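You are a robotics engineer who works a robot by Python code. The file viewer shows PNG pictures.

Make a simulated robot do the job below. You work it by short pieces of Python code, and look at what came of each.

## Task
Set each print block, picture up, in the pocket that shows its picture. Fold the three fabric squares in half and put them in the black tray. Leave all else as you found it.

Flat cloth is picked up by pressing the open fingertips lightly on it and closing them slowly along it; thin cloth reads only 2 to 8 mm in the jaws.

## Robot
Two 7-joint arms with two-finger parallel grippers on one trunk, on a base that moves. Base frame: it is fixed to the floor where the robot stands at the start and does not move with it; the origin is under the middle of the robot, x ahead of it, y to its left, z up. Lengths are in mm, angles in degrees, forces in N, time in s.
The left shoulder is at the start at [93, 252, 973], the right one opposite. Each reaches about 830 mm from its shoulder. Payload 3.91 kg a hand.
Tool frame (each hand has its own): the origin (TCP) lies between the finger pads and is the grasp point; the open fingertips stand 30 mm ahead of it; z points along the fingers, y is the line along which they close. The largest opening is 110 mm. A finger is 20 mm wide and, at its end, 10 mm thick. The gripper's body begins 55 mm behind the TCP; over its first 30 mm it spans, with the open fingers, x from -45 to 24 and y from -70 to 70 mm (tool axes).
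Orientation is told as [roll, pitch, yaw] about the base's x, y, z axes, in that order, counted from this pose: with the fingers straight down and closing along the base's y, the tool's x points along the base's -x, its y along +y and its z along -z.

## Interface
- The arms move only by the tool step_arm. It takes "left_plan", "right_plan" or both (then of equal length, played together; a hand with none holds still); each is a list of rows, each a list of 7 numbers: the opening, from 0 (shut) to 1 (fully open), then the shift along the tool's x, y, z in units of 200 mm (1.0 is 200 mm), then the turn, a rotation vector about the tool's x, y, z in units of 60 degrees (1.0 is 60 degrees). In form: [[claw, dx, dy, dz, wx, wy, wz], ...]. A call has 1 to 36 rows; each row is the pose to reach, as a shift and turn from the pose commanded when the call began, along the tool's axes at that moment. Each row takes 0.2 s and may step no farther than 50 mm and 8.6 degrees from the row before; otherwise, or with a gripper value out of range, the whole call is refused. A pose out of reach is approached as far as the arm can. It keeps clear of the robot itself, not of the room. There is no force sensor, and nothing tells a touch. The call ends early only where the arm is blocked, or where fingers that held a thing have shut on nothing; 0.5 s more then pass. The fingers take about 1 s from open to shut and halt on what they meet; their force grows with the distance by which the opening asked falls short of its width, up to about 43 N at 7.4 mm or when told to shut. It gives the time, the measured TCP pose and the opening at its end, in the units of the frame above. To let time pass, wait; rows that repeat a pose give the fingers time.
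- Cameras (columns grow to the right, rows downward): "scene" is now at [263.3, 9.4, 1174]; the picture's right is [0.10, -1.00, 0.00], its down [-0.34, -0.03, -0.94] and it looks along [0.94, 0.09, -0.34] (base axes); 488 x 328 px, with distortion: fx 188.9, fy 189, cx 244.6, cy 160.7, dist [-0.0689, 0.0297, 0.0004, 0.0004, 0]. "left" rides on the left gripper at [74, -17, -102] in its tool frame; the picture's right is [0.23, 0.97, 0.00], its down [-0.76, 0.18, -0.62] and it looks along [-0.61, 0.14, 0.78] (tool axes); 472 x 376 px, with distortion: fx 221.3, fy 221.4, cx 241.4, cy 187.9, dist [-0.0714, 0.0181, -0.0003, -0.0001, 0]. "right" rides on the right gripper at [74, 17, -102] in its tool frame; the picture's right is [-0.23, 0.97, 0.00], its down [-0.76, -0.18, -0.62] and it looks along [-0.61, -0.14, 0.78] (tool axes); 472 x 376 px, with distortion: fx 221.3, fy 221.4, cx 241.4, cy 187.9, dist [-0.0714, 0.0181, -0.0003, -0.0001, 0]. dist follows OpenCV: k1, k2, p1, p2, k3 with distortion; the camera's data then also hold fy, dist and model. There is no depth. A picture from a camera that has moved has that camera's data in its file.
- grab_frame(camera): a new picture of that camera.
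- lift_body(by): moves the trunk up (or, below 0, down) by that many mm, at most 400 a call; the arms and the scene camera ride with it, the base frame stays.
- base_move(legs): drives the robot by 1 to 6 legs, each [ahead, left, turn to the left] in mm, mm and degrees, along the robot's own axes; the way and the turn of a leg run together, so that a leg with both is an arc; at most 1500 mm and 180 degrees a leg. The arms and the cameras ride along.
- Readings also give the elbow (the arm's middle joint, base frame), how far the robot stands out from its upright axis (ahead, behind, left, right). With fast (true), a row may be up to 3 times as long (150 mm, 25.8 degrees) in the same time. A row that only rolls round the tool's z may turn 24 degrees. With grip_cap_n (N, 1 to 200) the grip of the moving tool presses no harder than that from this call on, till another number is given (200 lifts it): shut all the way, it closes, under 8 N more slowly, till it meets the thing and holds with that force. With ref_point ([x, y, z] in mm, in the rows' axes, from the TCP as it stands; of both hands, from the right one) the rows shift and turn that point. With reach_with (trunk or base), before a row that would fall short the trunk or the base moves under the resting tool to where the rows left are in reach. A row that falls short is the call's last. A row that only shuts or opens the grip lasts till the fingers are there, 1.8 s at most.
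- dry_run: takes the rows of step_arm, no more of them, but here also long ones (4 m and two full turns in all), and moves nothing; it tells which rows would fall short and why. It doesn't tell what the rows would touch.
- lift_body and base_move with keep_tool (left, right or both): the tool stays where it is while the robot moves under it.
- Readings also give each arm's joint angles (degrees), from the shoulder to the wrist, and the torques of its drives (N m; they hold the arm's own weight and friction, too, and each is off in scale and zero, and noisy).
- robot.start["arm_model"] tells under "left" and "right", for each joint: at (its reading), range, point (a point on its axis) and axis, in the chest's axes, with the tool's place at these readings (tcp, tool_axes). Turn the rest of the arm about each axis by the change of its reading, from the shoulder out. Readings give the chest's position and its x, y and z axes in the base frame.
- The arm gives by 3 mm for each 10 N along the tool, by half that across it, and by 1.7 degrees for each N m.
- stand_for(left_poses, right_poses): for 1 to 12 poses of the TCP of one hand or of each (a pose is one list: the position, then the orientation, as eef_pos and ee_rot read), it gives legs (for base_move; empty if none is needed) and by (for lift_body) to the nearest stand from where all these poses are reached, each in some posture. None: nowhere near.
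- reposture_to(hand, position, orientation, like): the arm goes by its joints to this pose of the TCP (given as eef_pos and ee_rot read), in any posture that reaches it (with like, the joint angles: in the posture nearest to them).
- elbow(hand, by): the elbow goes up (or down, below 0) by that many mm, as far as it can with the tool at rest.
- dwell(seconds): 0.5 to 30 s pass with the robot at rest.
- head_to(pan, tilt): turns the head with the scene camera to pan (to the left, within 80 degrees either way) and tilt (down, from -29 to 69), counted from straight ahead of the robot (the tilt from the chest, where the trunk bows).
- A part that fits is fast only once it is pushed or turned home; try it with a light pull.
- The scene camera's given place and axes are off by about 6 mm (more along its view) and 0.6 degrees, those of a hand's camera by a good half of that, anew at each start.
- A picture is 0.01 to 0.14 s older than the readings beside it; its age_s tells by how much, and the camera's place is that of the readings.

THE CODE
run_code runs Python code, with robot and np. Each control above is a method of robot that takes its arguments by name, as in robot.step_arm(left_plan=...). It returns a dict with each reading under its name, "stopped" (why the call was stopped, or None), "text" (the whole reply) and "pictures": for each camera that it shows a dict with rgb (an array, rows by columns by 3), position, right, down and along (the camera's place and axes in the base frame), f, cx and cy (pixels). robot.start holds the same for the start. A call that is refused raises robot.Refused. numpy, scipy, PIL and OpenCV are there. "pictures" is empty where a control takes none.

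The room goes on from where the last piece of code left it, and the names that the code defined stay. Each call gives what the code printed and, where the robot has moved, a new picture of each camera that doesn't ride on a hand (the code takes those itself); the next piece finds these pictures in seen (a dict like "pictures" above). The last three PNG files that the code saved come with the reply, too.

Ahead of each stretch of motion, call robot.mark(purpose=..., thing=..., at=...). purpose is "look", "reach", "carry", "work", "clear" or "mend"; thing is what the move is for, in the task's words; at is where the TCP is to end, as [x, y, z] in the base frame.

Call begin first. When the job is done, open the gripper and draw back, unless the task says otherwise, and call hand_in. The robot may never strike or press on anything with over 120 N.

Request:
begin()

```text
The code runs in /workdir/runs/start0.
t: 0.0
left_eef_pos: [443.4, 254.2, 1134.8]
left_ee_rot: [0.4, 0.2, -0.3]
left_finger_gap: 110.0
left_joint angles: [11.6, 141.0, 60.8, 89.5, 136.8, -107.3, 44.5]
left_joint torques: [12.27, 4.63, 6.66, -5.66, 0.06, -0.06, -0.07]
left_elbow: [224.9, 441.0, 1214.1]
right_eef_pos: [412.5, -138.4, 1132.4]
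right_ee_rot: [-0.3, -0.4, -0.2]
right_finger_gap: 110.0
right_joint angles: [168.4, 30.0, -80.8, 92.5, -50.0, 115.0, -105.2]
right_joint torques: [14.24, -1.7, 4.98, -2.92, 0.02, 0.05, -0.09]
right_elbow: [318.0, -393.1, 1176.2]
trunk travel left (down, up): [-231.0, 283.0]
robot x, y, heading: [0.7, 3.0, 0.1]
stands out: [500.0, 320.0, 520.0, 460.0]
chest position: [77.5, 0.0, 984.6]
chest axes: [[0.7963, 0.0, -0.6049], [0.0, 1.0, 0.0], [0.6049, 0.0, 0.7963]]
head pan, tilt: [5.5, 20.1]
at 0 s; pictures: scene
```

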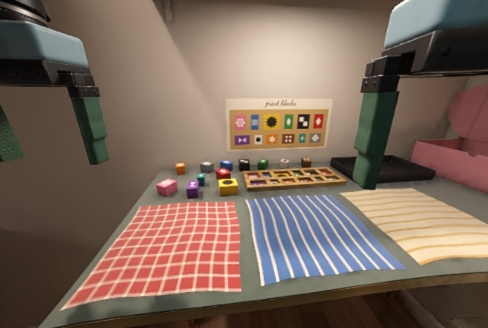

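```python
import numpy as np, cv2, json
from PIL import Image
print(robot.start.keys())
print(robot.start['text'])
print(json.dumps(robot.start['arm_model']))
def save(p,name,s=3,crop=None):
    im=p['rgb'] if isinstance(p,dict) else p
    if crop is not None:
        im=im[crop[1]:crop[3],crop[0]:crop[2]]
    im=cv2.resize(im,None,fx=s,fy=s,interpolation=cv2.INTER_CUBIC)
    Image.fromarray(im).save(name)
p=robot.start['pictures']['scene']
print({k:v for k,v in p.items() if k!='rgb'})
save(p,'s0.png',3)
L=robot.grab_frame(camera='left'); R=robot.grab_frame(camera='right')
print(L['text'])
save(L['pictures']['left'],'l0.png',2); save(R['pictures']['right'],'r0.png',2)
```

```text
dict_keys(['stopped', 'text', 't', 'left_eef_pos', 'left_ee_rot', 'left_finger_gap', 'left_joint angles', 'left_joint torques', 'left_elbow', 'right_eef_pos', 'right_ee_rot', 'right_finger_gap', 'right_joint angles', 'right_joint torques', 'right_elbow', 'trunk travel left (down, up)', 'robot x, y, heading', 'stands out', 'chest position', 'chest axes', 'head pan, tilt', 'pictures', 'arm_model'])
t: 0.0
left_eef_pos: [443.4, 254.2, 1134.8]
left_ee_rot: [0.4, 0.2, -0.3]
left_finger_gap: 110.0
left_joint angles: [11.6, 141.0, 60.8, 89.5, 136.8, -107.3, 44.5]
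left_joint torques: [12.27, 4.63, 6.66, -5.66, 0.06, -0.06, -0.07]
left_elbow: [224.9, 441.0, 1214.1]
right_eef_pos: [412.5, -138.4, 1132.4]
right_ee_rot: [-0.3, -0.4, -0.2]
right_finger_gap: 110.0
right_joint angles: [168.4, 30.0, -80.8, 92.5, -50.0, 115.0, -105.2]
right_joint torques: [14.24, -1.7, 4.98, -2.92, 0.02, 0.05, -0.09]
right_elbow: [318.0, -393.1, 1176.2]
trunk travel left (down, up): [-231.0, 283.0]
robot x, y, heading: [0.7, 3.0, 0.1]
stands out: [500.0, 320.0, 520.0, 460.0]
chest position: [77.5, 0.0, 984.6]
chest axes: [[0.7963, 0.0, -0.6049], [0.0, 1.0, 0.0], [0.6049, 0.0, 0.7963]]
head pan, tilt: [5.5, 20.1]
{"left": {"at": [11.65, 141.03, 60.83, 89.53, 136.78, -107.27, 44.46], "range": [[-66.0, 170.0], [-23.0, 147.0], [-147.0, 147.0], [2.0, 144.0], [-164.0, 164.0], [-115.0, 115.0], [-172.0, 172.0]], "point": [[20.0, 182.0, 0.0], [20.0, 252.0, 0.0], [4.3, 314.8, 76.0], [-21.2, 440.9, 272.5], [9.9, 393.8, 358.3], [86.2, 253.0, 492.5], [119.3, 253.4, 448.7]], "axis": [[0.0, -1.0, 0.0], [0.9794, 0.0, 0.2019], [0.157, -0.6289, -0.7615], [0.9171, 0.3789, -0.124], [-0.3652, 0.6737, -0.6425], [-0.5588, -0.7106, -0.4275], [-0.6026, -0.0062, 0.798]], "slides": [false, false, false, false, false, false, false], "tcp": [200.6, 254.2, 340.9], "tool_axes": [[-0.7981, 0.0045, -0.6026], [-0.0002, 1.0, 0.0077], [0.6026, 0.0062, -0.798]]}, "right": {"at": [168.42, 30.0, -80.78, 92.51, -50.04, 115.05, -105.19], "range": [[-66.0, 170.0], [-23.0, 147.0], [-147.0, 147.0], [2.0, 144.0], [-164.0, 164.0], [-115.0, 115.0], [-172.0, 172.0]], "point": [[20.0, -182.0, 0.0], [20.0, -252.0, 0.0], [37.4, -301.9, 84.7], [76.1, -392.8, 297.8], [74.8, -320.5, 370.9], [61.2, -137.6, 470.8], [94.8, -137.9, 427.2]], "axis": [[0.0, -1.0, 0.0], [0.9797, 0.0, -0.2007], [0.1738, -0.5, 0.8484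], [-0.9831, -0.1387, 0.1197], [-0.0654, 0.8759, 0.478], [-0.7626, 0.2651, -0.5901], [0.6108, -0.0056, -0.7918]], "slides": [false, false, false, false, false, false, false], "tcp": [177.2, -138.6, 320.3], "tool_axes": [[-0.7918, 0.0032, -0.6108], [0.006, 1.0, -0.0025], [0.6108, -0.0056, -0.7918]]}}
{'position': array([ 263.3,    9.4, 1174. ]), 'right': array([ 0.0961, -0.9954,  0.    ]), 'down': array([-0.3413, -0.033 , -0.9394]), 'along': array([ 0.935 ,  0.0903, -0.3429]), 'f': 188.9, 'cx': 244.6, 'cy': 160.7, 'fy': 189.0, 'dist': array([-0.0689,  0.0297,  0.0004,  0.0004,  0.    ]), 'model': 'radial', 'age_s': 0.044}
taken
at 0 s; pictures: s0.png, l0.png, r0.png
```

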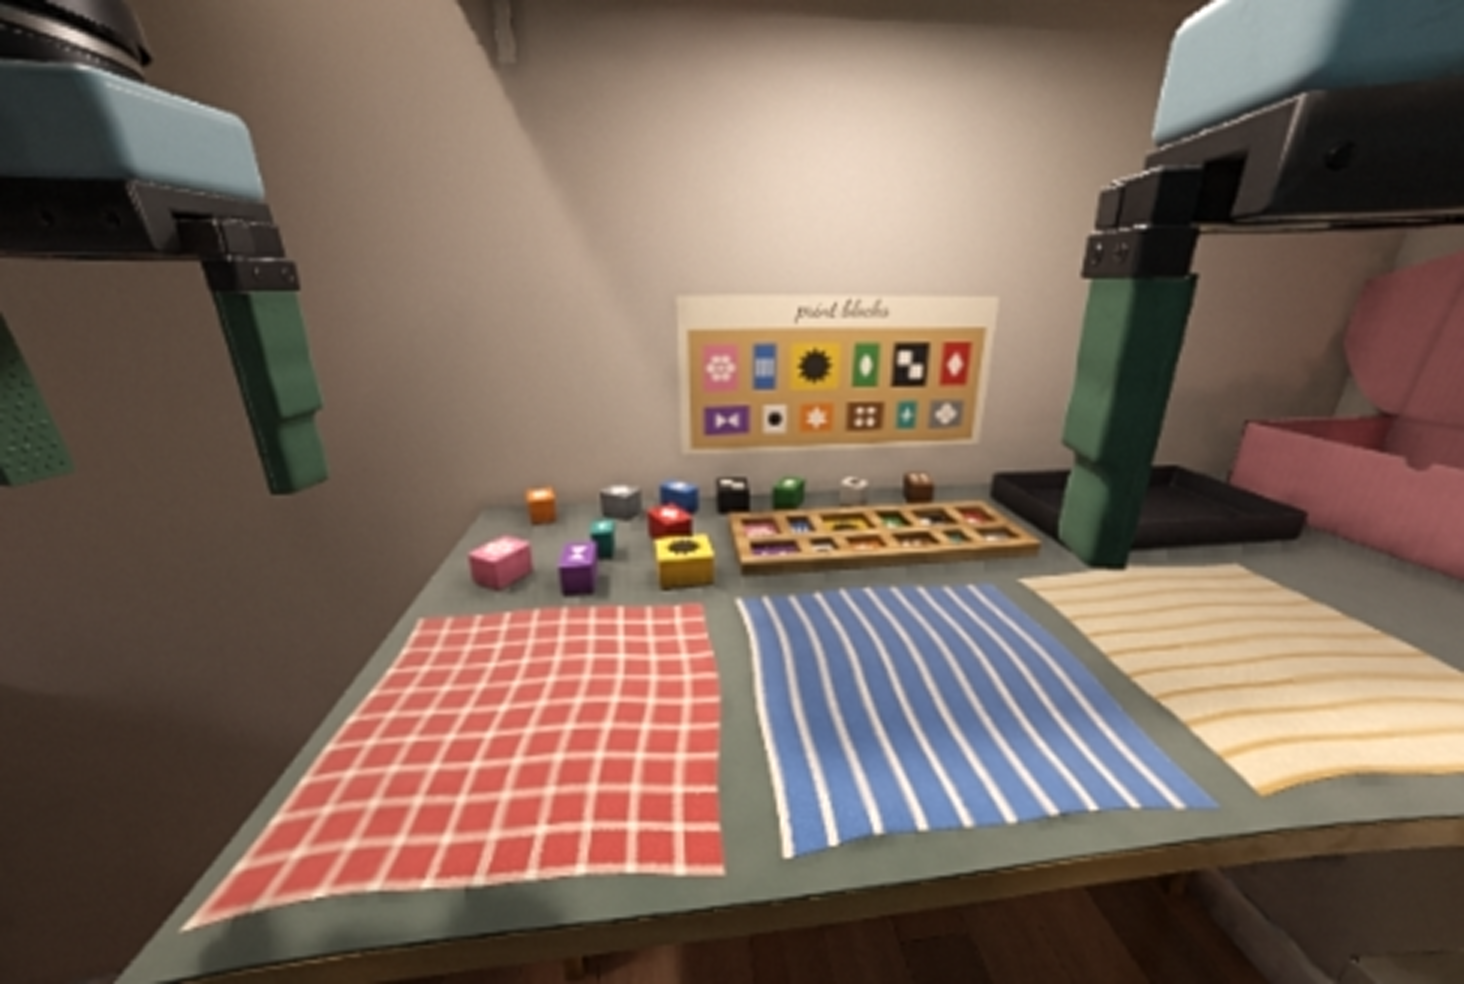

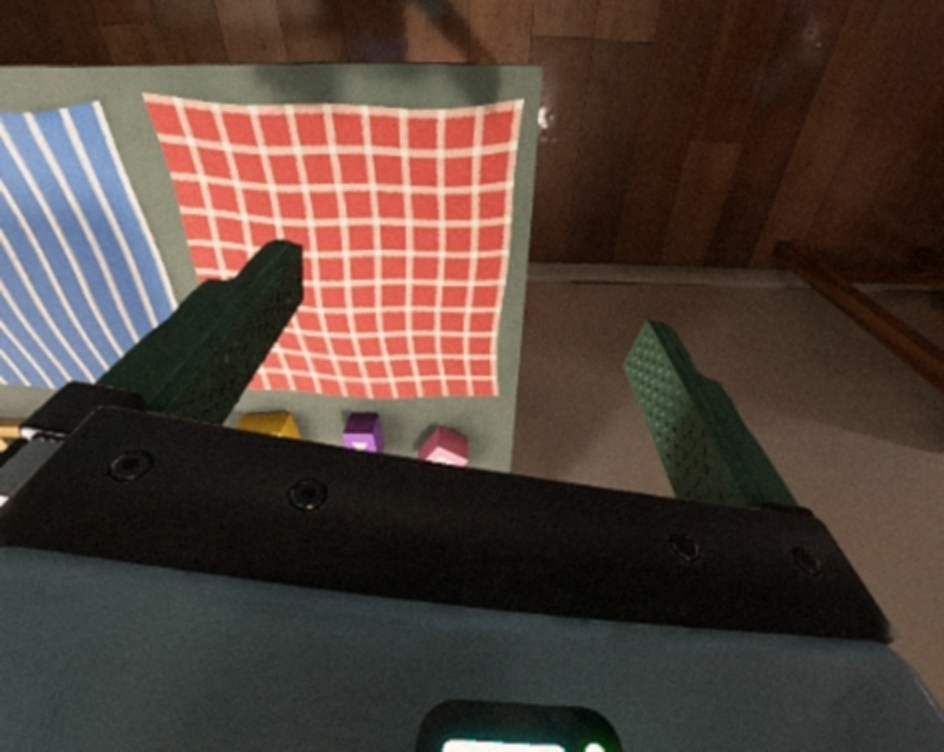

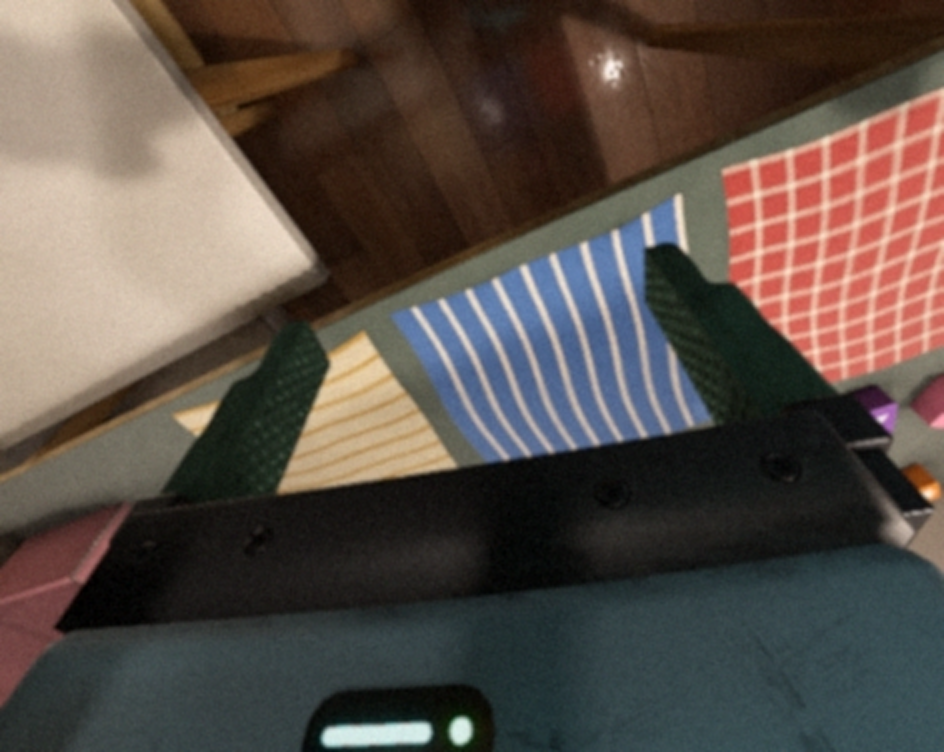

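```python
from scipy.spatial.transform import Rotation as Rot
S0=p; L0=L['pictures']['left']; R0=R['pictures']['right']
def K(p): return np.array([[p['f'],0,p['cx']],[0,p['fy'],p['cy']],[0,0,1.]])
def Rm(p): return np.array([p['right'],p['down'],p['along']],float)
def ray(p,uv):
    uv=np.array(uv,float).reshape(-1,1,2)
    n=cv2.undistortPointsIter(uv,K(p),np.array(p['dist'],float),None,None,(3,100,1e-9)).reshape(-1,2)
    d=np.c_[n,np.ones(len(n))]@Rm(p)
    return d/np.linalg.norm(d,axis=1,keepdims=True)
def proj(p,X):
    X=np.array(X,float).reshape(-1,3)
    c=(X-p['position'])@Rm(p).T
    z=np.maximum(c[:,2],1e-3)
    x=c[:,0]/z;y=c[:,1]/z
    k1,k2,p1,p2,k3=p['dist']
    r2=x*x+y*y
    f=1+k1*r2+k2*r2*r2+k3*r2**3
    xd=x*f+2*p1*x*y+p2*(r2+2*x*x); yd=y*f+p1*(r2+2*y*y)+2*p2*x*y
    uv=np.c_[p['f']*xd+p['cx'],p['fy']*yd+p['cy']]
    uv[c[:,2]<1]=-1e4
    return uv
def onz(p,uv,z):
    d=ray(p,uv); t=(z-p['position'][2])/d[:,2]
    return p['position']+d*t[:,None]
def tri(obs):
    A=np.zeros((3,3));b=np.zeros(3)
    for p,uv in obs:
        d=ray(p,uv)[0];M=np.eye(3)-np.outer(d,d);A+=M;b+=M@p['position']
    X=np.linalg.solve(A,b)
    return X,[np.round(proj(p,X)[0]-uv,1) for p,uv in obs]
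def up(uv,s): return (np.array(uv,float)+0.5)/s-0.5
np.set_printoptions(suppress=True,precision=2,linewidth=160)
for obs in [[(S0,up((182,930),3)),(L0,up((523,99),2))],
 [(S0,up((724,874),3)),(L0,up((143,93),2)),(R0,up((723,171),2))],
 [(S0,up((786,857),3)),(L0,up((99,101),2)),(R0,up((682,193),2))],
 [(S0,up((1219,806),3)),(R0,up((392,315),2))],
 [(S0,up((1262,795),3)),(R0,up((365,332),2))],
 [(S0,up((417,618),3)),(L0,up((498,396),2))]]:
    print(tri(obs))
```

```text
(array([397.51, 271.69, 903.27]), [array([-3.4,  2.5]), array([-1.6,  2.1])])
(array([447.44,  28.87, 905.48]), [array([2.5, 0.3]), array([1. , 4.6]), array([ 2.3, -4.4])])
(array([457.29,  -0.48, 907.22]), [array([2.2, 0.5]), array([1. , 4.2]), array([ 1.9, -3.6])])
(array([ 522.25, -249.16,  888.63]), [array([0.6, 0.5]), array([0.4, 0.3])])
(array([ 534.12, -281.08,  887.37]), [array([0.4, 0.3]), array([0.2, 0.2])])
(array([645.17, 320.21, 902.48]), [array([ 0.6, -0.7]), array([ 0.7, -0.9])])
at 0 s; pictures: none, as the robot has not moved
```

```python
def ortho(p,z,xr,yr,res=1.0,grid=50,name=None,interp=cv2.INTER_CUBIC):
    xs=np.arange(xr[1],xr[0],-res); ys=np.arange(yr[1],yr[0],-res)
    XX,YY=np.meshgrid(xs,ys,indexing='ij')
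    uv=proj(p,np.c_[XX.ravel(),YY.ravel(),np.full(XX.size,z)]).astype(np.float32)
    im=cv2.remap(p['rgb'],uv[:,0].reshape(XX.shape),uv[:,1].reshape(XX.shape),interp)
    im=np.ascontiguousarray(im)
    if grid:
        ov=im.copy()
        for x in np.arange(np.ceil(xr[0]/grid)*grid,xr[1],grid):
            r=int(round((xr[1]-x)/res)); cv2.line(ov,(0,r),(im.shape[1],r),(0,255,255),1)
        for y in np.arange(np.ceil(yr[0]/grid)*grid,yr[1],grid):
            c=int(round((yr[1]-y)/res)); cv2.line(ov,(c,0),(c,im.shape[0]),(0,255,255),1)
        im=cv2.addWeighted(ov,0.3,im,0.7,0)
        for x in np.arange(np.ceil(xr[0]/grid)*grid,xr[1],grid):
            r=int(round((xr[1]-x)/res)); cv2.putText(im,'%d'%x,(2,r-2),cv2.FONT_HERSHEY_SIMPLEX,0.4,(255,255,0),1)
        for y in np.arange(np.ceil(yr[0]/grid)*grid,yr[1],grid):
            c=int(round((yr[1]-y)/res)); cv2.putText(im,'%d'%y,(c+2,12),cv2.FONT_HERSHEY_SIMPLEX,0.4,(255,255,0),1)
    if name: Image.fromarray(im).save(name)
    return im
ortho(S0,895,(350,1200),(-900,450),1.0,100,'o.png')
save(S0,'c.png',8,(140,90,360,205))
```

```text
at 0 s; pictures: o.png, c.png
```

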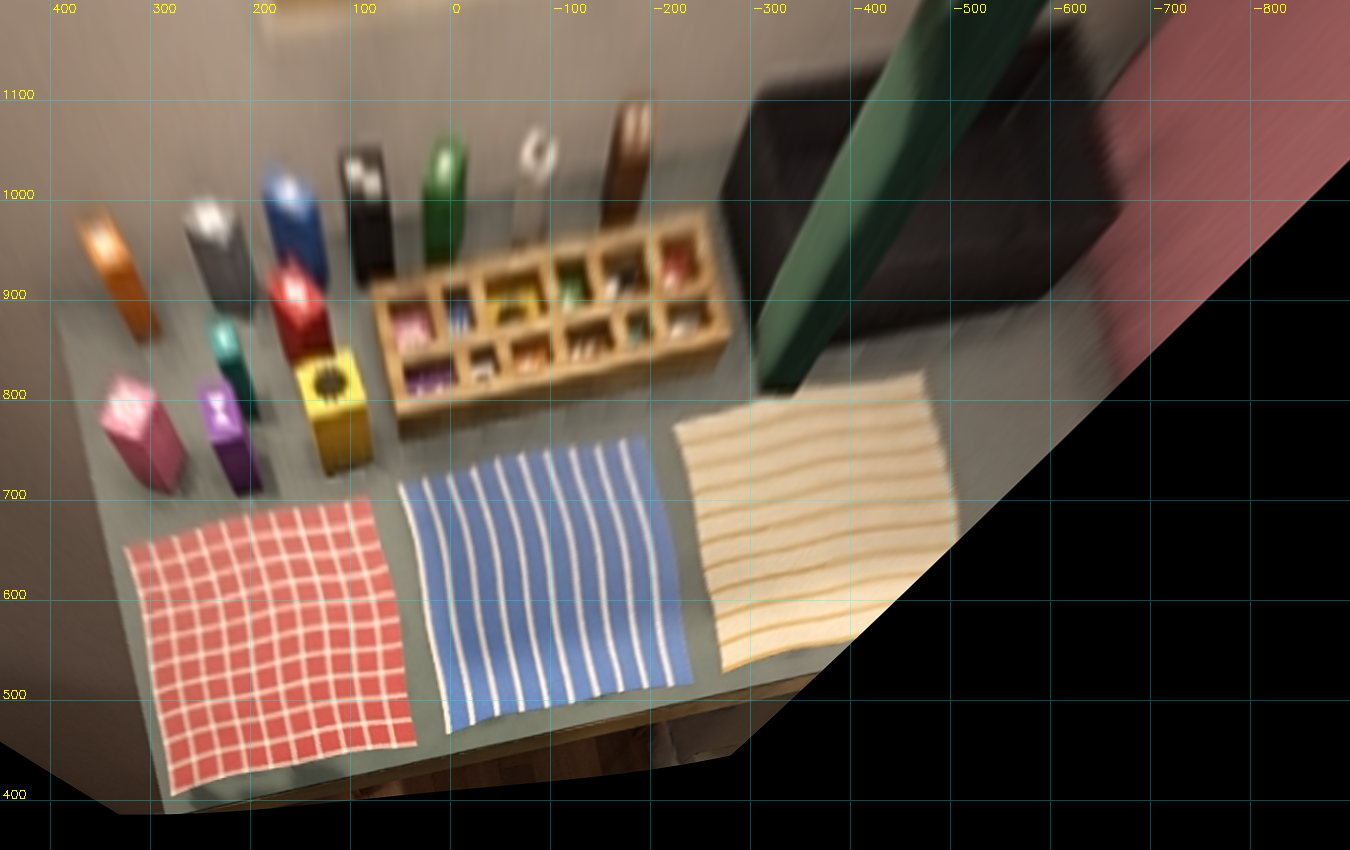

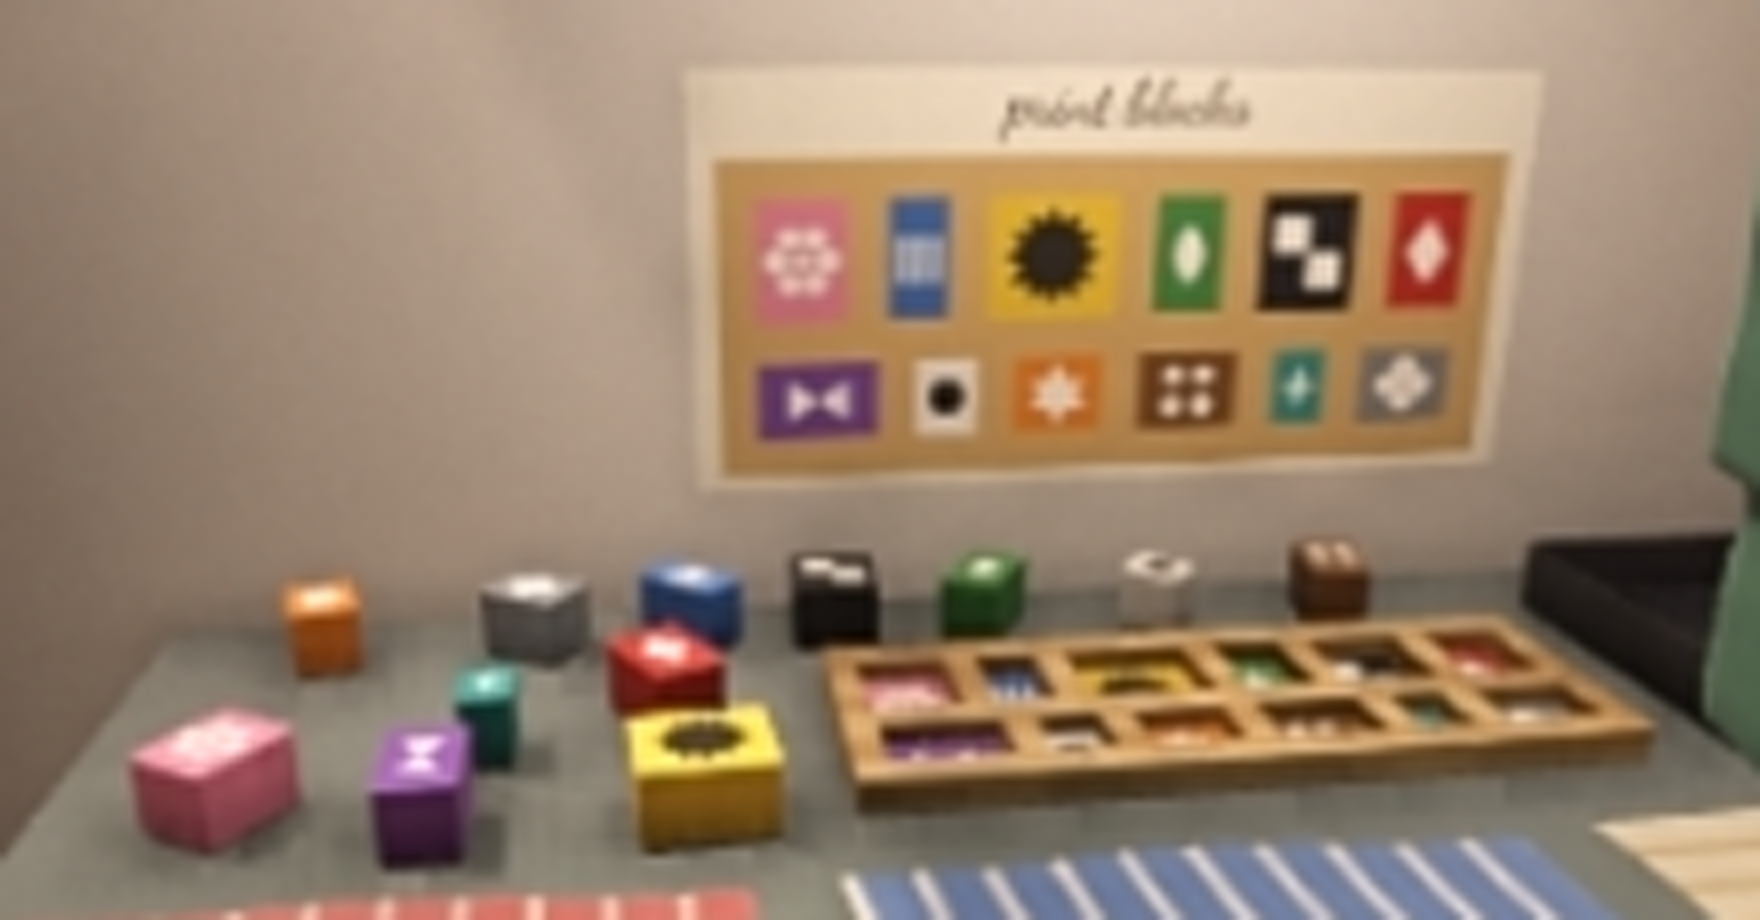

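```python
TH=12.2
def T2B(X,Y,th=None):
    a=np.radians(TH if th is None else th); return np.array([X*np.cos(a)-Y*np.sin(a),X*np.sin(a)+Y*np.cos(a)])
def pose(X,Y,z,yaw=0,pitch=0): 
    b=T2B(X,Y); return [b[0],b[1],z,0,pitch,TH+yaw]
lp=[pose(780,128,930),pose(921,118,930),pose(921,-50,930),pose(860,-130,940),pose(860,-290,940),pose(800,-440,940)]
rp=[pose(926,-376,930),pose(926,-200,930),pose(860,-280,940),pose(800,-200,940)]
for a in [dict(left_poses=lp,right_poses=rp),dict(left_poses=lp),dict(left_poses=lp[:5],right_poses=rp),dict(left_poses=[pose(921,118,930)])]:
    try:
        r=robot.stand_for(**a); print(r['text'])
    except Exception as e: print('ERR',e)
ortho(R0,450,(-100,900),(-1000,300),1.5,100,'o.png')
ortho(R0,0,(-300,1300),(-1200,600),2,100,'o2.png')
```

```text
legs: None
by: None
legs: [[225.0, 0.0, 0.0], [0.0, 0.0, -60.0]]
by: 100.0
legs: None
by: None
legs: [[300.0, -75.0, 0.0]]
by: 100.0
at 0 s; pictures: scene, o.png, o2.png
```

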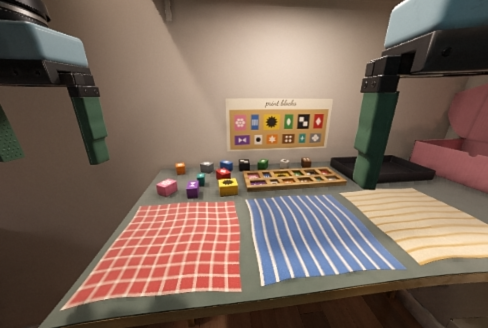

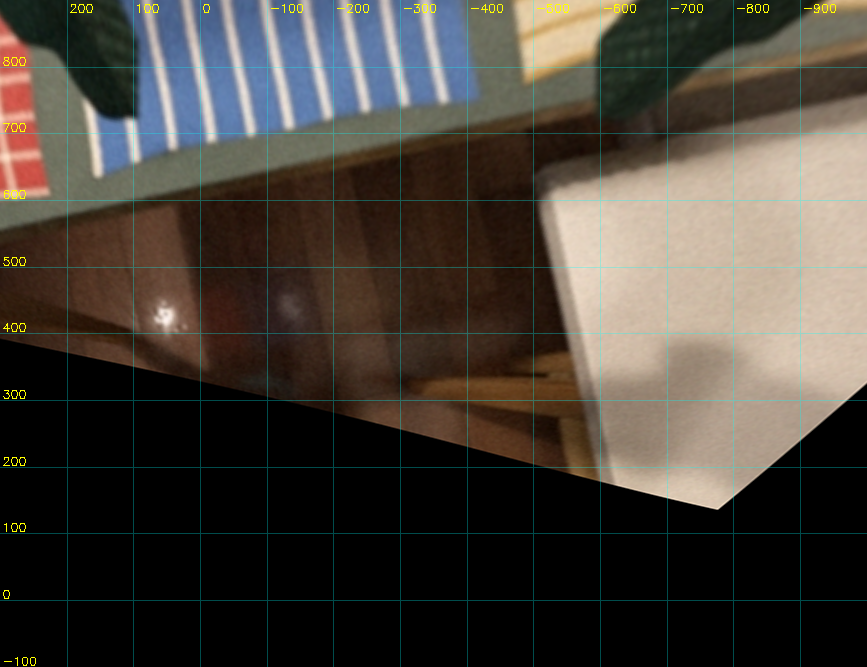

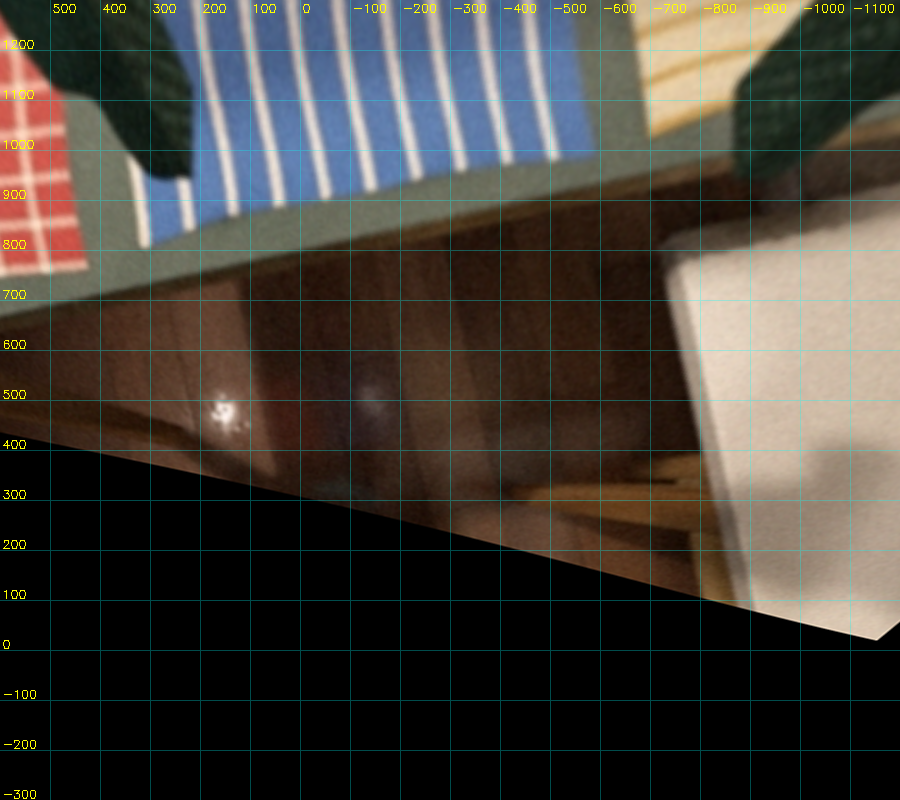

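```python
robot.mark(purpose='look',thing='table, print blocks and floor beside it',at=[443,254,1135])
r=robot.lift_body(by=120,keep_tool='both'); print(r['text'])
r=robot.head_to(pan=-25,tilt=48); print(r['text'])
S1=robot.grab_frame(camera='scene')['pictures']['scene']; save(S1,'s.png',3)
print({k:v for k,v in S1.items() if k!='rgb'})
```

```text
t: 2.4
left_eef_pos: [443.9, 254.5, 1133.5]
left_ee_rot: [0.4, 0.2, -0.1]
left_finger_gap: 110.0
left_joint angles: [-0.4, 136.2, 54.3, 104.3, 130.0, -91.6, 47.5]
left_joint torques: [13.85, 5.4, 8.1, -5.76, 0.17, -0.17, -0.13]
left_elbow: [220.8, 465.1, 1298.0]
right_eef_pos: [412.7, -138.7, 1131.4]
right_ee_rot: [-0.3, -0.4, 0.0]
right_finger_gap: 110.0
right_joint angles: [153.6, 35.4, -87.7, 107.5, -58.0, 101.7, -104.1]
right_joint torques: [15.47, -2.05, 6.84, -3.28, 0.17, 0.13, -0.06]
right_elbow: [314.9, -419.9, 1244.2]
trunk travel left (down, up): [-351.0, 163.0]
robot x, y, heading: [0.7, 3.0, 0.1]
stands out: [500.0, 310.0, 550.0, 480.0]
chest position: [55.9, 0.0, 1097.0]
chest axes: [[0.86, 0.0, -0.5104], [0.0, 1.0, 0.0], [0.5104, 0.0, 0.86]]
head pan, tilt: [5.5, 20.1]
t: 3.7
left_eef_pos: [443.6, 254.5, 1134.7]
left_ee_rot: [0.4, 0.1, -0.2]
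left_finger_gap: 110.0
left_joint angles: [-0.3, 136.3, 54.3, 104.2, 130.0, -91.7, 47.5]
left_joint torques: [13.32, 5.05, 7.73, -5.45, 0.07, -0.07, -0.07]
left_elbow: [220.9, 463.9, 1297.9]
right_eef_pos: [412.6, -138.4, 1132.6]
right_ee_rot: [-0.3, -0.5, 0.0]
right_finger_gap: 110.0
right_joint angles: [153.7, 35.4, -87.6, 107.4, -57.9, 101.8, -104.1]
right_joint torques: [14.61, -1.74, 6.44, -2.89, 0.06, 0.03, -0.08]
right_elbow: [315.0, -420.1, 1245.0]
trunk travel left (down, up): [-351.0, 163.0]
robot x, y, heading: [0.7, 3.0, 0.1]
stands out: [500.0, 310.0, 550.0, 480.0]
chest position: [55.8, 0.0, 1097.0]
chest axes: [[0.8599, 0.0, -0.5104], [0.0, 1.0, 0.0], [0.5104, 0.0, 0.8599]]
head pan, tilt: [-24.9, 48.0]
{'position': array([ 206.6,  -34.9, 1250.4]), 'right': array([-0.42, -0.91,  0.  ]), 'down': array([-0.67,  0.31, -0.67]), 'along': array([ 0.61, -0.28, -0.74]), 'f': 188.9, 'cx': 244.6, 'cy': 160.7, 'fy': 189.0, 'dist': array([-0.07,  0.03,  0.  ,  0.  ,  0.  ]), 'model': 'radial', 'age_s': 0.053}
at 4 s; pictures: scene, s.png
```

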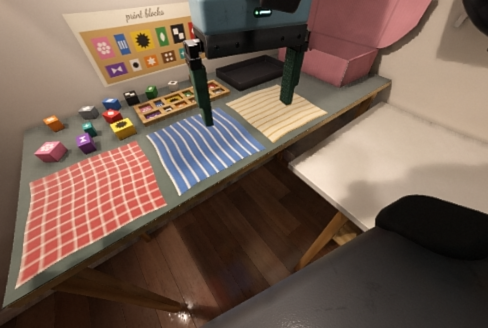

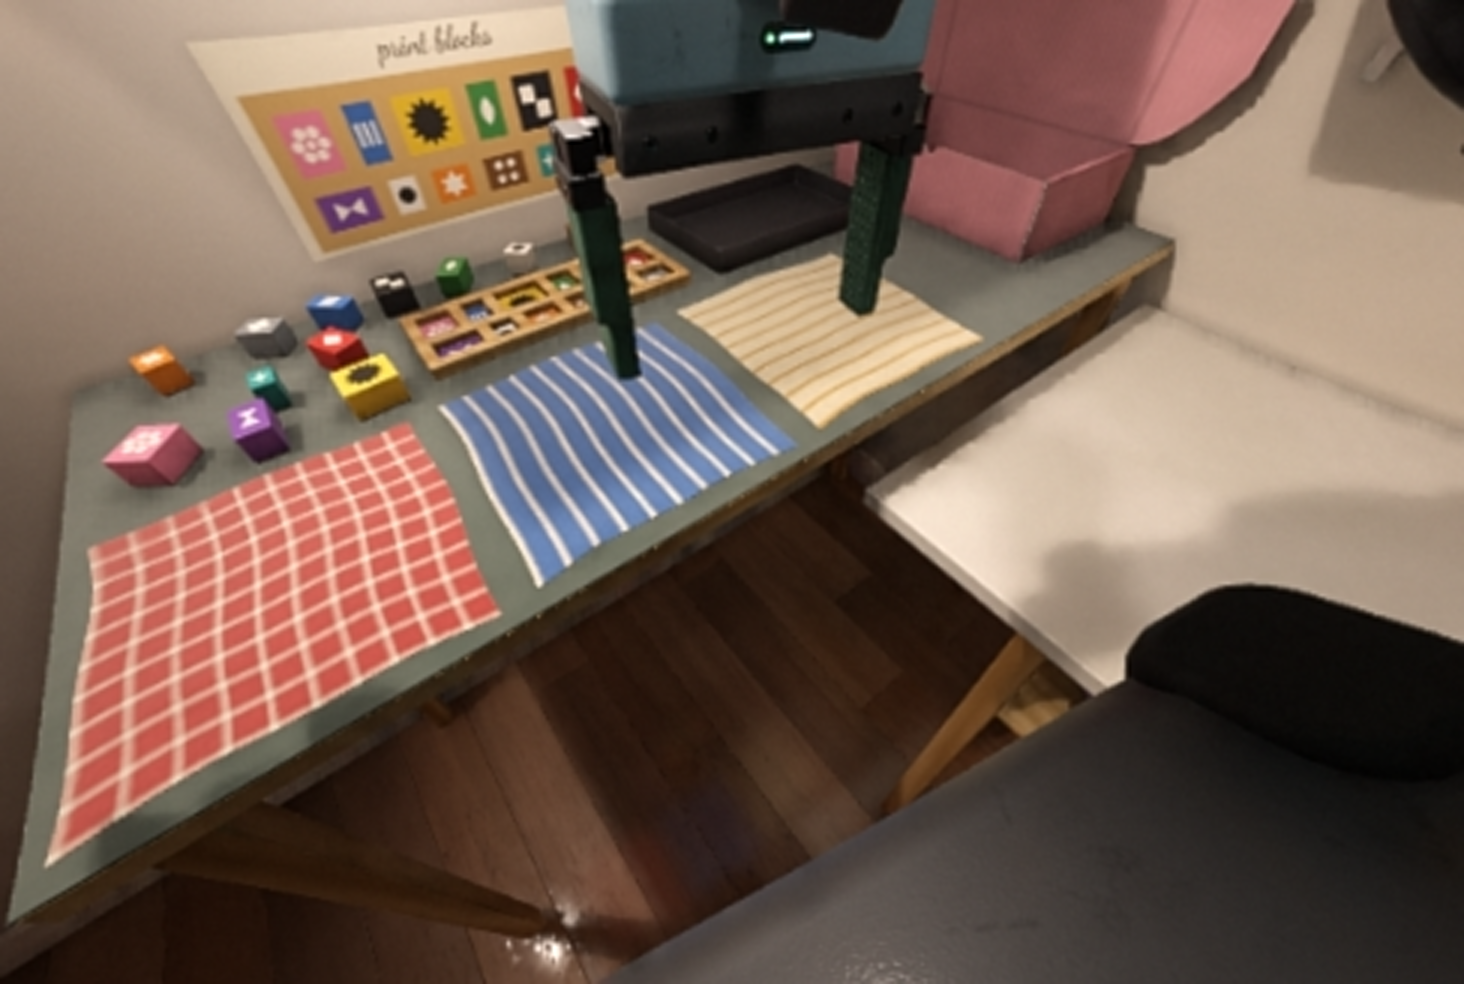

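```python
def B2T(P,th=None):
    a=np.radians(TH if th is None else th); P=np.array(P,float); o=P.copy()
    o[...,0]=P[...,0]*np.cos(a)+P[...,1]*np.sin(a); o[...,1]=-P[...,0]*np.sin(a)+P[...,1]*np.cos(a); return o
for n,uv in [('left leg foot',(550,920)),('white leg foot',(885,812)),('rear leg',(440,722)),('r2',(838,475))]:
    P=onz(S1,up(uv,3),0)[0]; print(n,P,B2T(P))
P,e=tri([(S1,up((868,490),3)),(R0,up((318,268),2))]);print('white corner',P,B2T(P),e)
for n,a,b in [('red nl',(182,930),(47,864)),('red nr',(724,874),(499,614)),('red fl',(417,618),(89,549)),('red fr',(702,603),(410,425)),('blue nl',(786,857),(539,586)),('blue nr',(1219,806),(796,445)),('blue fl',(736,599),(439,408)),('yel nl',(1262,795),(821,427)),('yel fl',(1020,580),(678,313))]:
    P,e=tri([(S0,up(a,3)),(S1,up(b,3))]);print(n,P,B2T(P),e)
ortho(S1,895,(350,1200),(-1000,450),1.0,100,'o.png')
```

```text
left leg foot [412.83 234.28   0.  ] [453.01 141.75   0.  ]
white leg foot [ 306.9  -409.36    0.  ] [ 213.46 -464.97    0.  ]
rear leg [860.15 374.63   0.  ] [919.89 184.4    0.  ]
r2 [1124.57 -804.38    0.  ] [  929.19 -1023.86     0.  ]
white corner [ 489.41 -322.18  821.65] [ 410.27 -418.33  821.65] [array([ 2.1, -0.4]), array([3.4, 0.2])]
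red nl [403.2  276.16 896.89] [452.46 184.72 896.89] [array([-0. ,  0.3]), array([-0.2, -0.1])]
red nr [450.06  32.86 901.09] [446.84 -62.99 901.09] [array([-0. ,  0.3]), array([-0. , -0.2])]
red fl [610.49 293.44 925.33] [658.71 157.81 925.33] [array([ 0.2, -0.1]), array([-0.3,  0.2])]
red fr [660.21  73.05 921.3 ] [660.74 -68.11 921.3 ] [array([0.7, 0.6]), array([-0.9, -0.3])]
blue nl [463.32   2.62 898.47] [453.41 -95.35 898.47] [array([-0. ,  0.5]), array([-0.1, -0.3])]
blue nr [ 506.01 -232.53  906.28] [ 445.44 -334.22  906.28] [array([0.2, 0.5]), array([-0.1, -0.3])]
blue fl [687.12  48.44 910.74] [681.83 -97.86 910.74] [array([0.3, 0.4]), array([-0.4, -0.2])]
yel nl [ 523.49 -269.39  898.5 ] [ 454.73 -373.93  898.5 ] [array([0.2, 0.3]), array([-0.1, -0.1])]
yel fl [ 752.92 -216.58  904.7 ] [ 690.15 -370.8   904.7 ] [array([0.3, 0.4]), array([-0.3, -0.3])]
at 4 s; pictures: o.png
```

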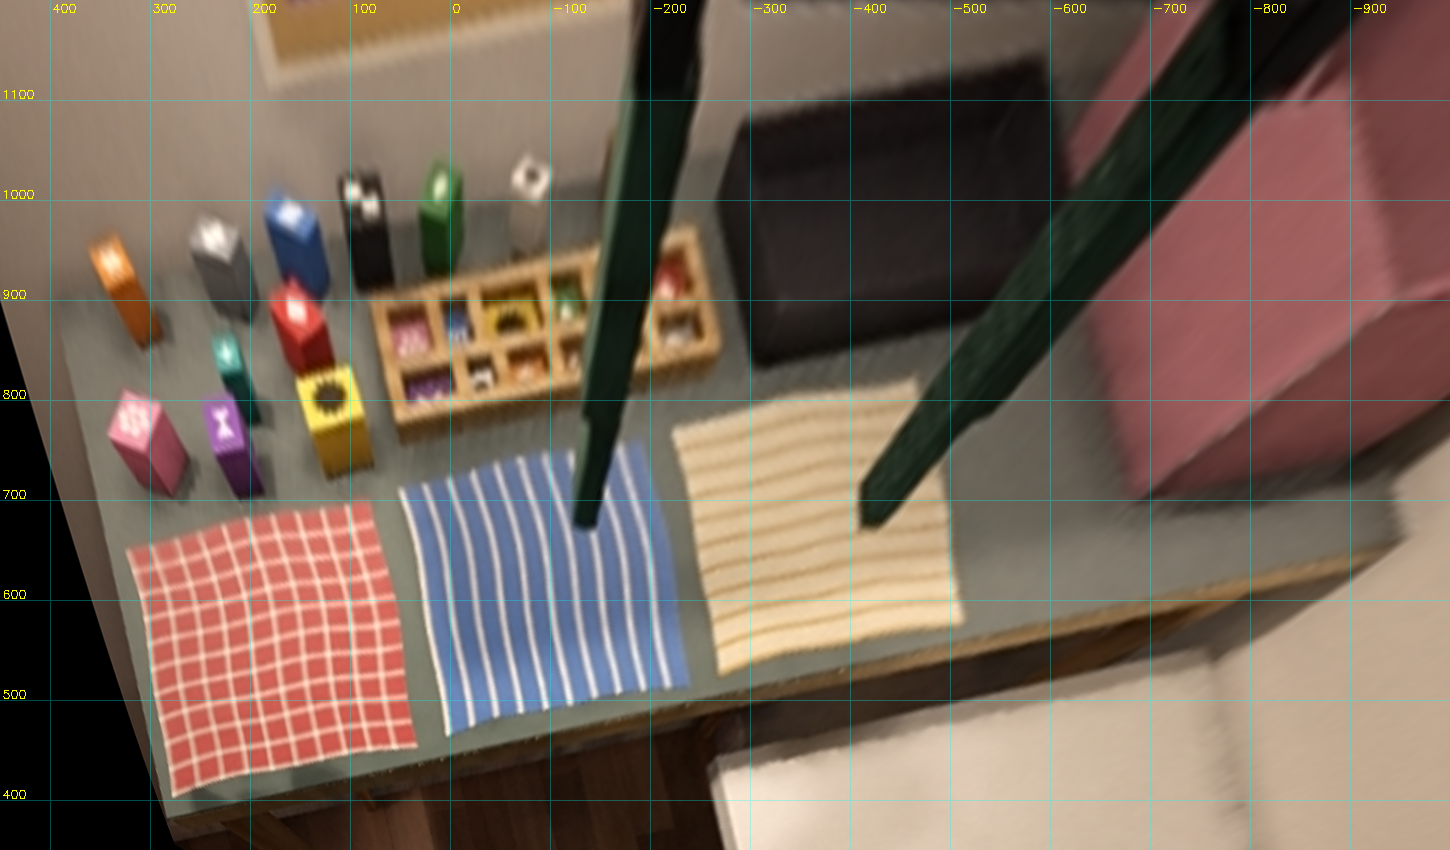

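```python
def q(lp=None,rp=None,label=''):
    a={}
    if lp: a['left_poses']=lp
    if rp: a['right_poses']=rp
    r=robot.stand_for(**a)
    legs=r.get('legs'); 
    if legs is None: print(label,'None'); return
    x,y,h=cur['robot x, y, heading']
    for l in legs:
        a=np.radians(h); x+=l[0]*np.cos(a)-l[1]*np.sin(a); y+=l[0]*np.sin(a)+l[1]*np.cos(a); h+=l[2]
    print(label,legs,r['by'],'-> table',B2T([x,y]),round(h-TH,1))
cur=r
q([pose(921,118,930)],None,'orange L')
q([pose(921,-150,930)],None,'black L')
q([pose(921,-376,930)],None,'brown L')
q(None,[pose(921,-376,930)],'brown R')
q(None,[pose(921,-150,930)],'black R')
q(None,[pose(921,118,930)],'orange R')
q([pose(900,-100,930)],[pose(900,-376,930)],'both')
q([pose(860,-100,930)],[pose(860,-376,930)],'both860')
q([pose(800,-100,930)],[pose(800,-376,930)],'both800')
q(None,[pose(840,-660,930)],'tray R')
q(None,[pose(840,-770,930)],'tray R end')
q([pose(840,-560,930)],None,'tray L')
q([pose(840,-560,950,0,-40)],[pose(840,-770,950,0,-40)],'tray both')
q([pose(840,-560,950,-30,-40)],[pose(840,-770,950,-30,-40)],'tray both')
q([pose(921,118,930),pose(780,128,930),pose(921,-376,930),pose(800,-440,940),pose(870,-440,940)],None,'all L')
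```

```text
orange L [[300.0, -75.0, 0.0]] 0.0 -> table [ 278.93 -133.43] -12.1
black L [[225.0, -75.0, 0.0], [0.0, 0.0, -30.0]] 0.0 -> table [ 205.6  -117.71] -42.1
brown L [[225.0, -75.0, 0.0], [0.0, 0.0, -60.0]] 0.0 -> table [ 205.6  -117.71] -72.1
brown R [[300.0, -75.0, 0.0], [0.0, 0.0, 30.0]] 0.0 -> table [ 278.93 -133.43] 17.9
black R [[225.0, 0.0, 0.0], [0.0, 0.0, 60.0]] 0.0 -> table [221.32 -44.38] 47.9
orange R [[300.0, 600.0, 0.0]] 0.0 -> table [420.42 526.57] -12.1
both [[375.0, -75.0, 0.0], [0.0, 0.0, 15.0]] 100.0 -> table [ 352.27 -149.16] 2.9
both860 [[375.0, -75.0, 0.0], [0.0, 0.0, 15.0]] 100.0 -> table [ 352.27 -149.16] 2.9
both800 [[300.0, -75.0, 0.0]] 0.0 -> table [ 278.93 -133.43] -12.1
tray R [[375.0, -75.0, 0.0], [0.0, 0.0, 15.0]] 100.0 -> table [ 352.27 -149.16] 2.9
tray R end [[375.0, -75.0, 0.0], [0.0, 0.0, 15.0]] 100.0 -> table [ 352.27 -149.16] 2.9
tray L [[225.0, -75.0, 0.0], [0.0, 0.0, -90.0]] -100.0 -> table [ 205.6  -117.71] -102.1
tray both None
tray both None
all L [[225.0, -75.0, 0.0], [0.0, 0.0, -60.0]] 0.0 -> table [ 205.6  -117.71] -72.1
at 4 s; pictures: scene
```

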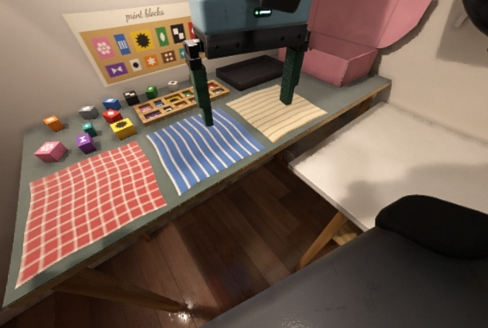

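```python
def camT(p,th=None):
    q=dict(p)
    for k in ['position','right','down','along']: q[k]=B2T(p[k],th)
    return q
a=ortho(camT(S1),929,(700,1000),(-480,220),0.5,50)
b=ortho(camT(S1),897,(700,1000),(-480,220),0.5,50)
Image.fromarray(np.vstack([a,b])).save('o.png')
# wall: poster corners
for n,a,b in [('poster bl',(686,453),(320,260)),('poster tl',(677,297),(187,42)),('sun',(815,366),(429,121)),('dot',(775,418),(408,194)),('tablecorner',(484,510),(72,392)),('sunblock',(685,546),(368,373))]:
    P,e=tri([(S0,up(a,3)),(S1,up(b,3))]);print(n,P,B2T(P),e)
```

```text
poster bl [937.7  135.53 964.45] [945.17 -65.69 964.45] [array([0.2, 0.1]), array([-0.3, -0.1])]
poster tl [ 963.94  145.98 1152.08] [ 973.02  -61.02 1152.08] [array([0.2, 0.1]), array([-0.5, -0.2])]
sun [ 992.68  -23.02 1067.6 ] [ 965.4  -232.28 1067.6 ] [array([0.2, 0.1]), array([-0.3, -0.1])]
dot [ 978.16   25.56 1002.24] [ 961.47 -181.72 1002.24] [array([0.2, 0.2]), array([-0.3, -0.1])]
tablecorner [941.44 423.66 873.49] [1009.71  215.15  873.49] [array([0., 0.]), array([-0.1,  0. ])]
sunblock [735.7  100.64 935.3 ] [740.35 -57.11 935.3 ] [array([0.5, 0.3]), array([-0.7, -0.1])]
at 4 s; pictures: o.png
```

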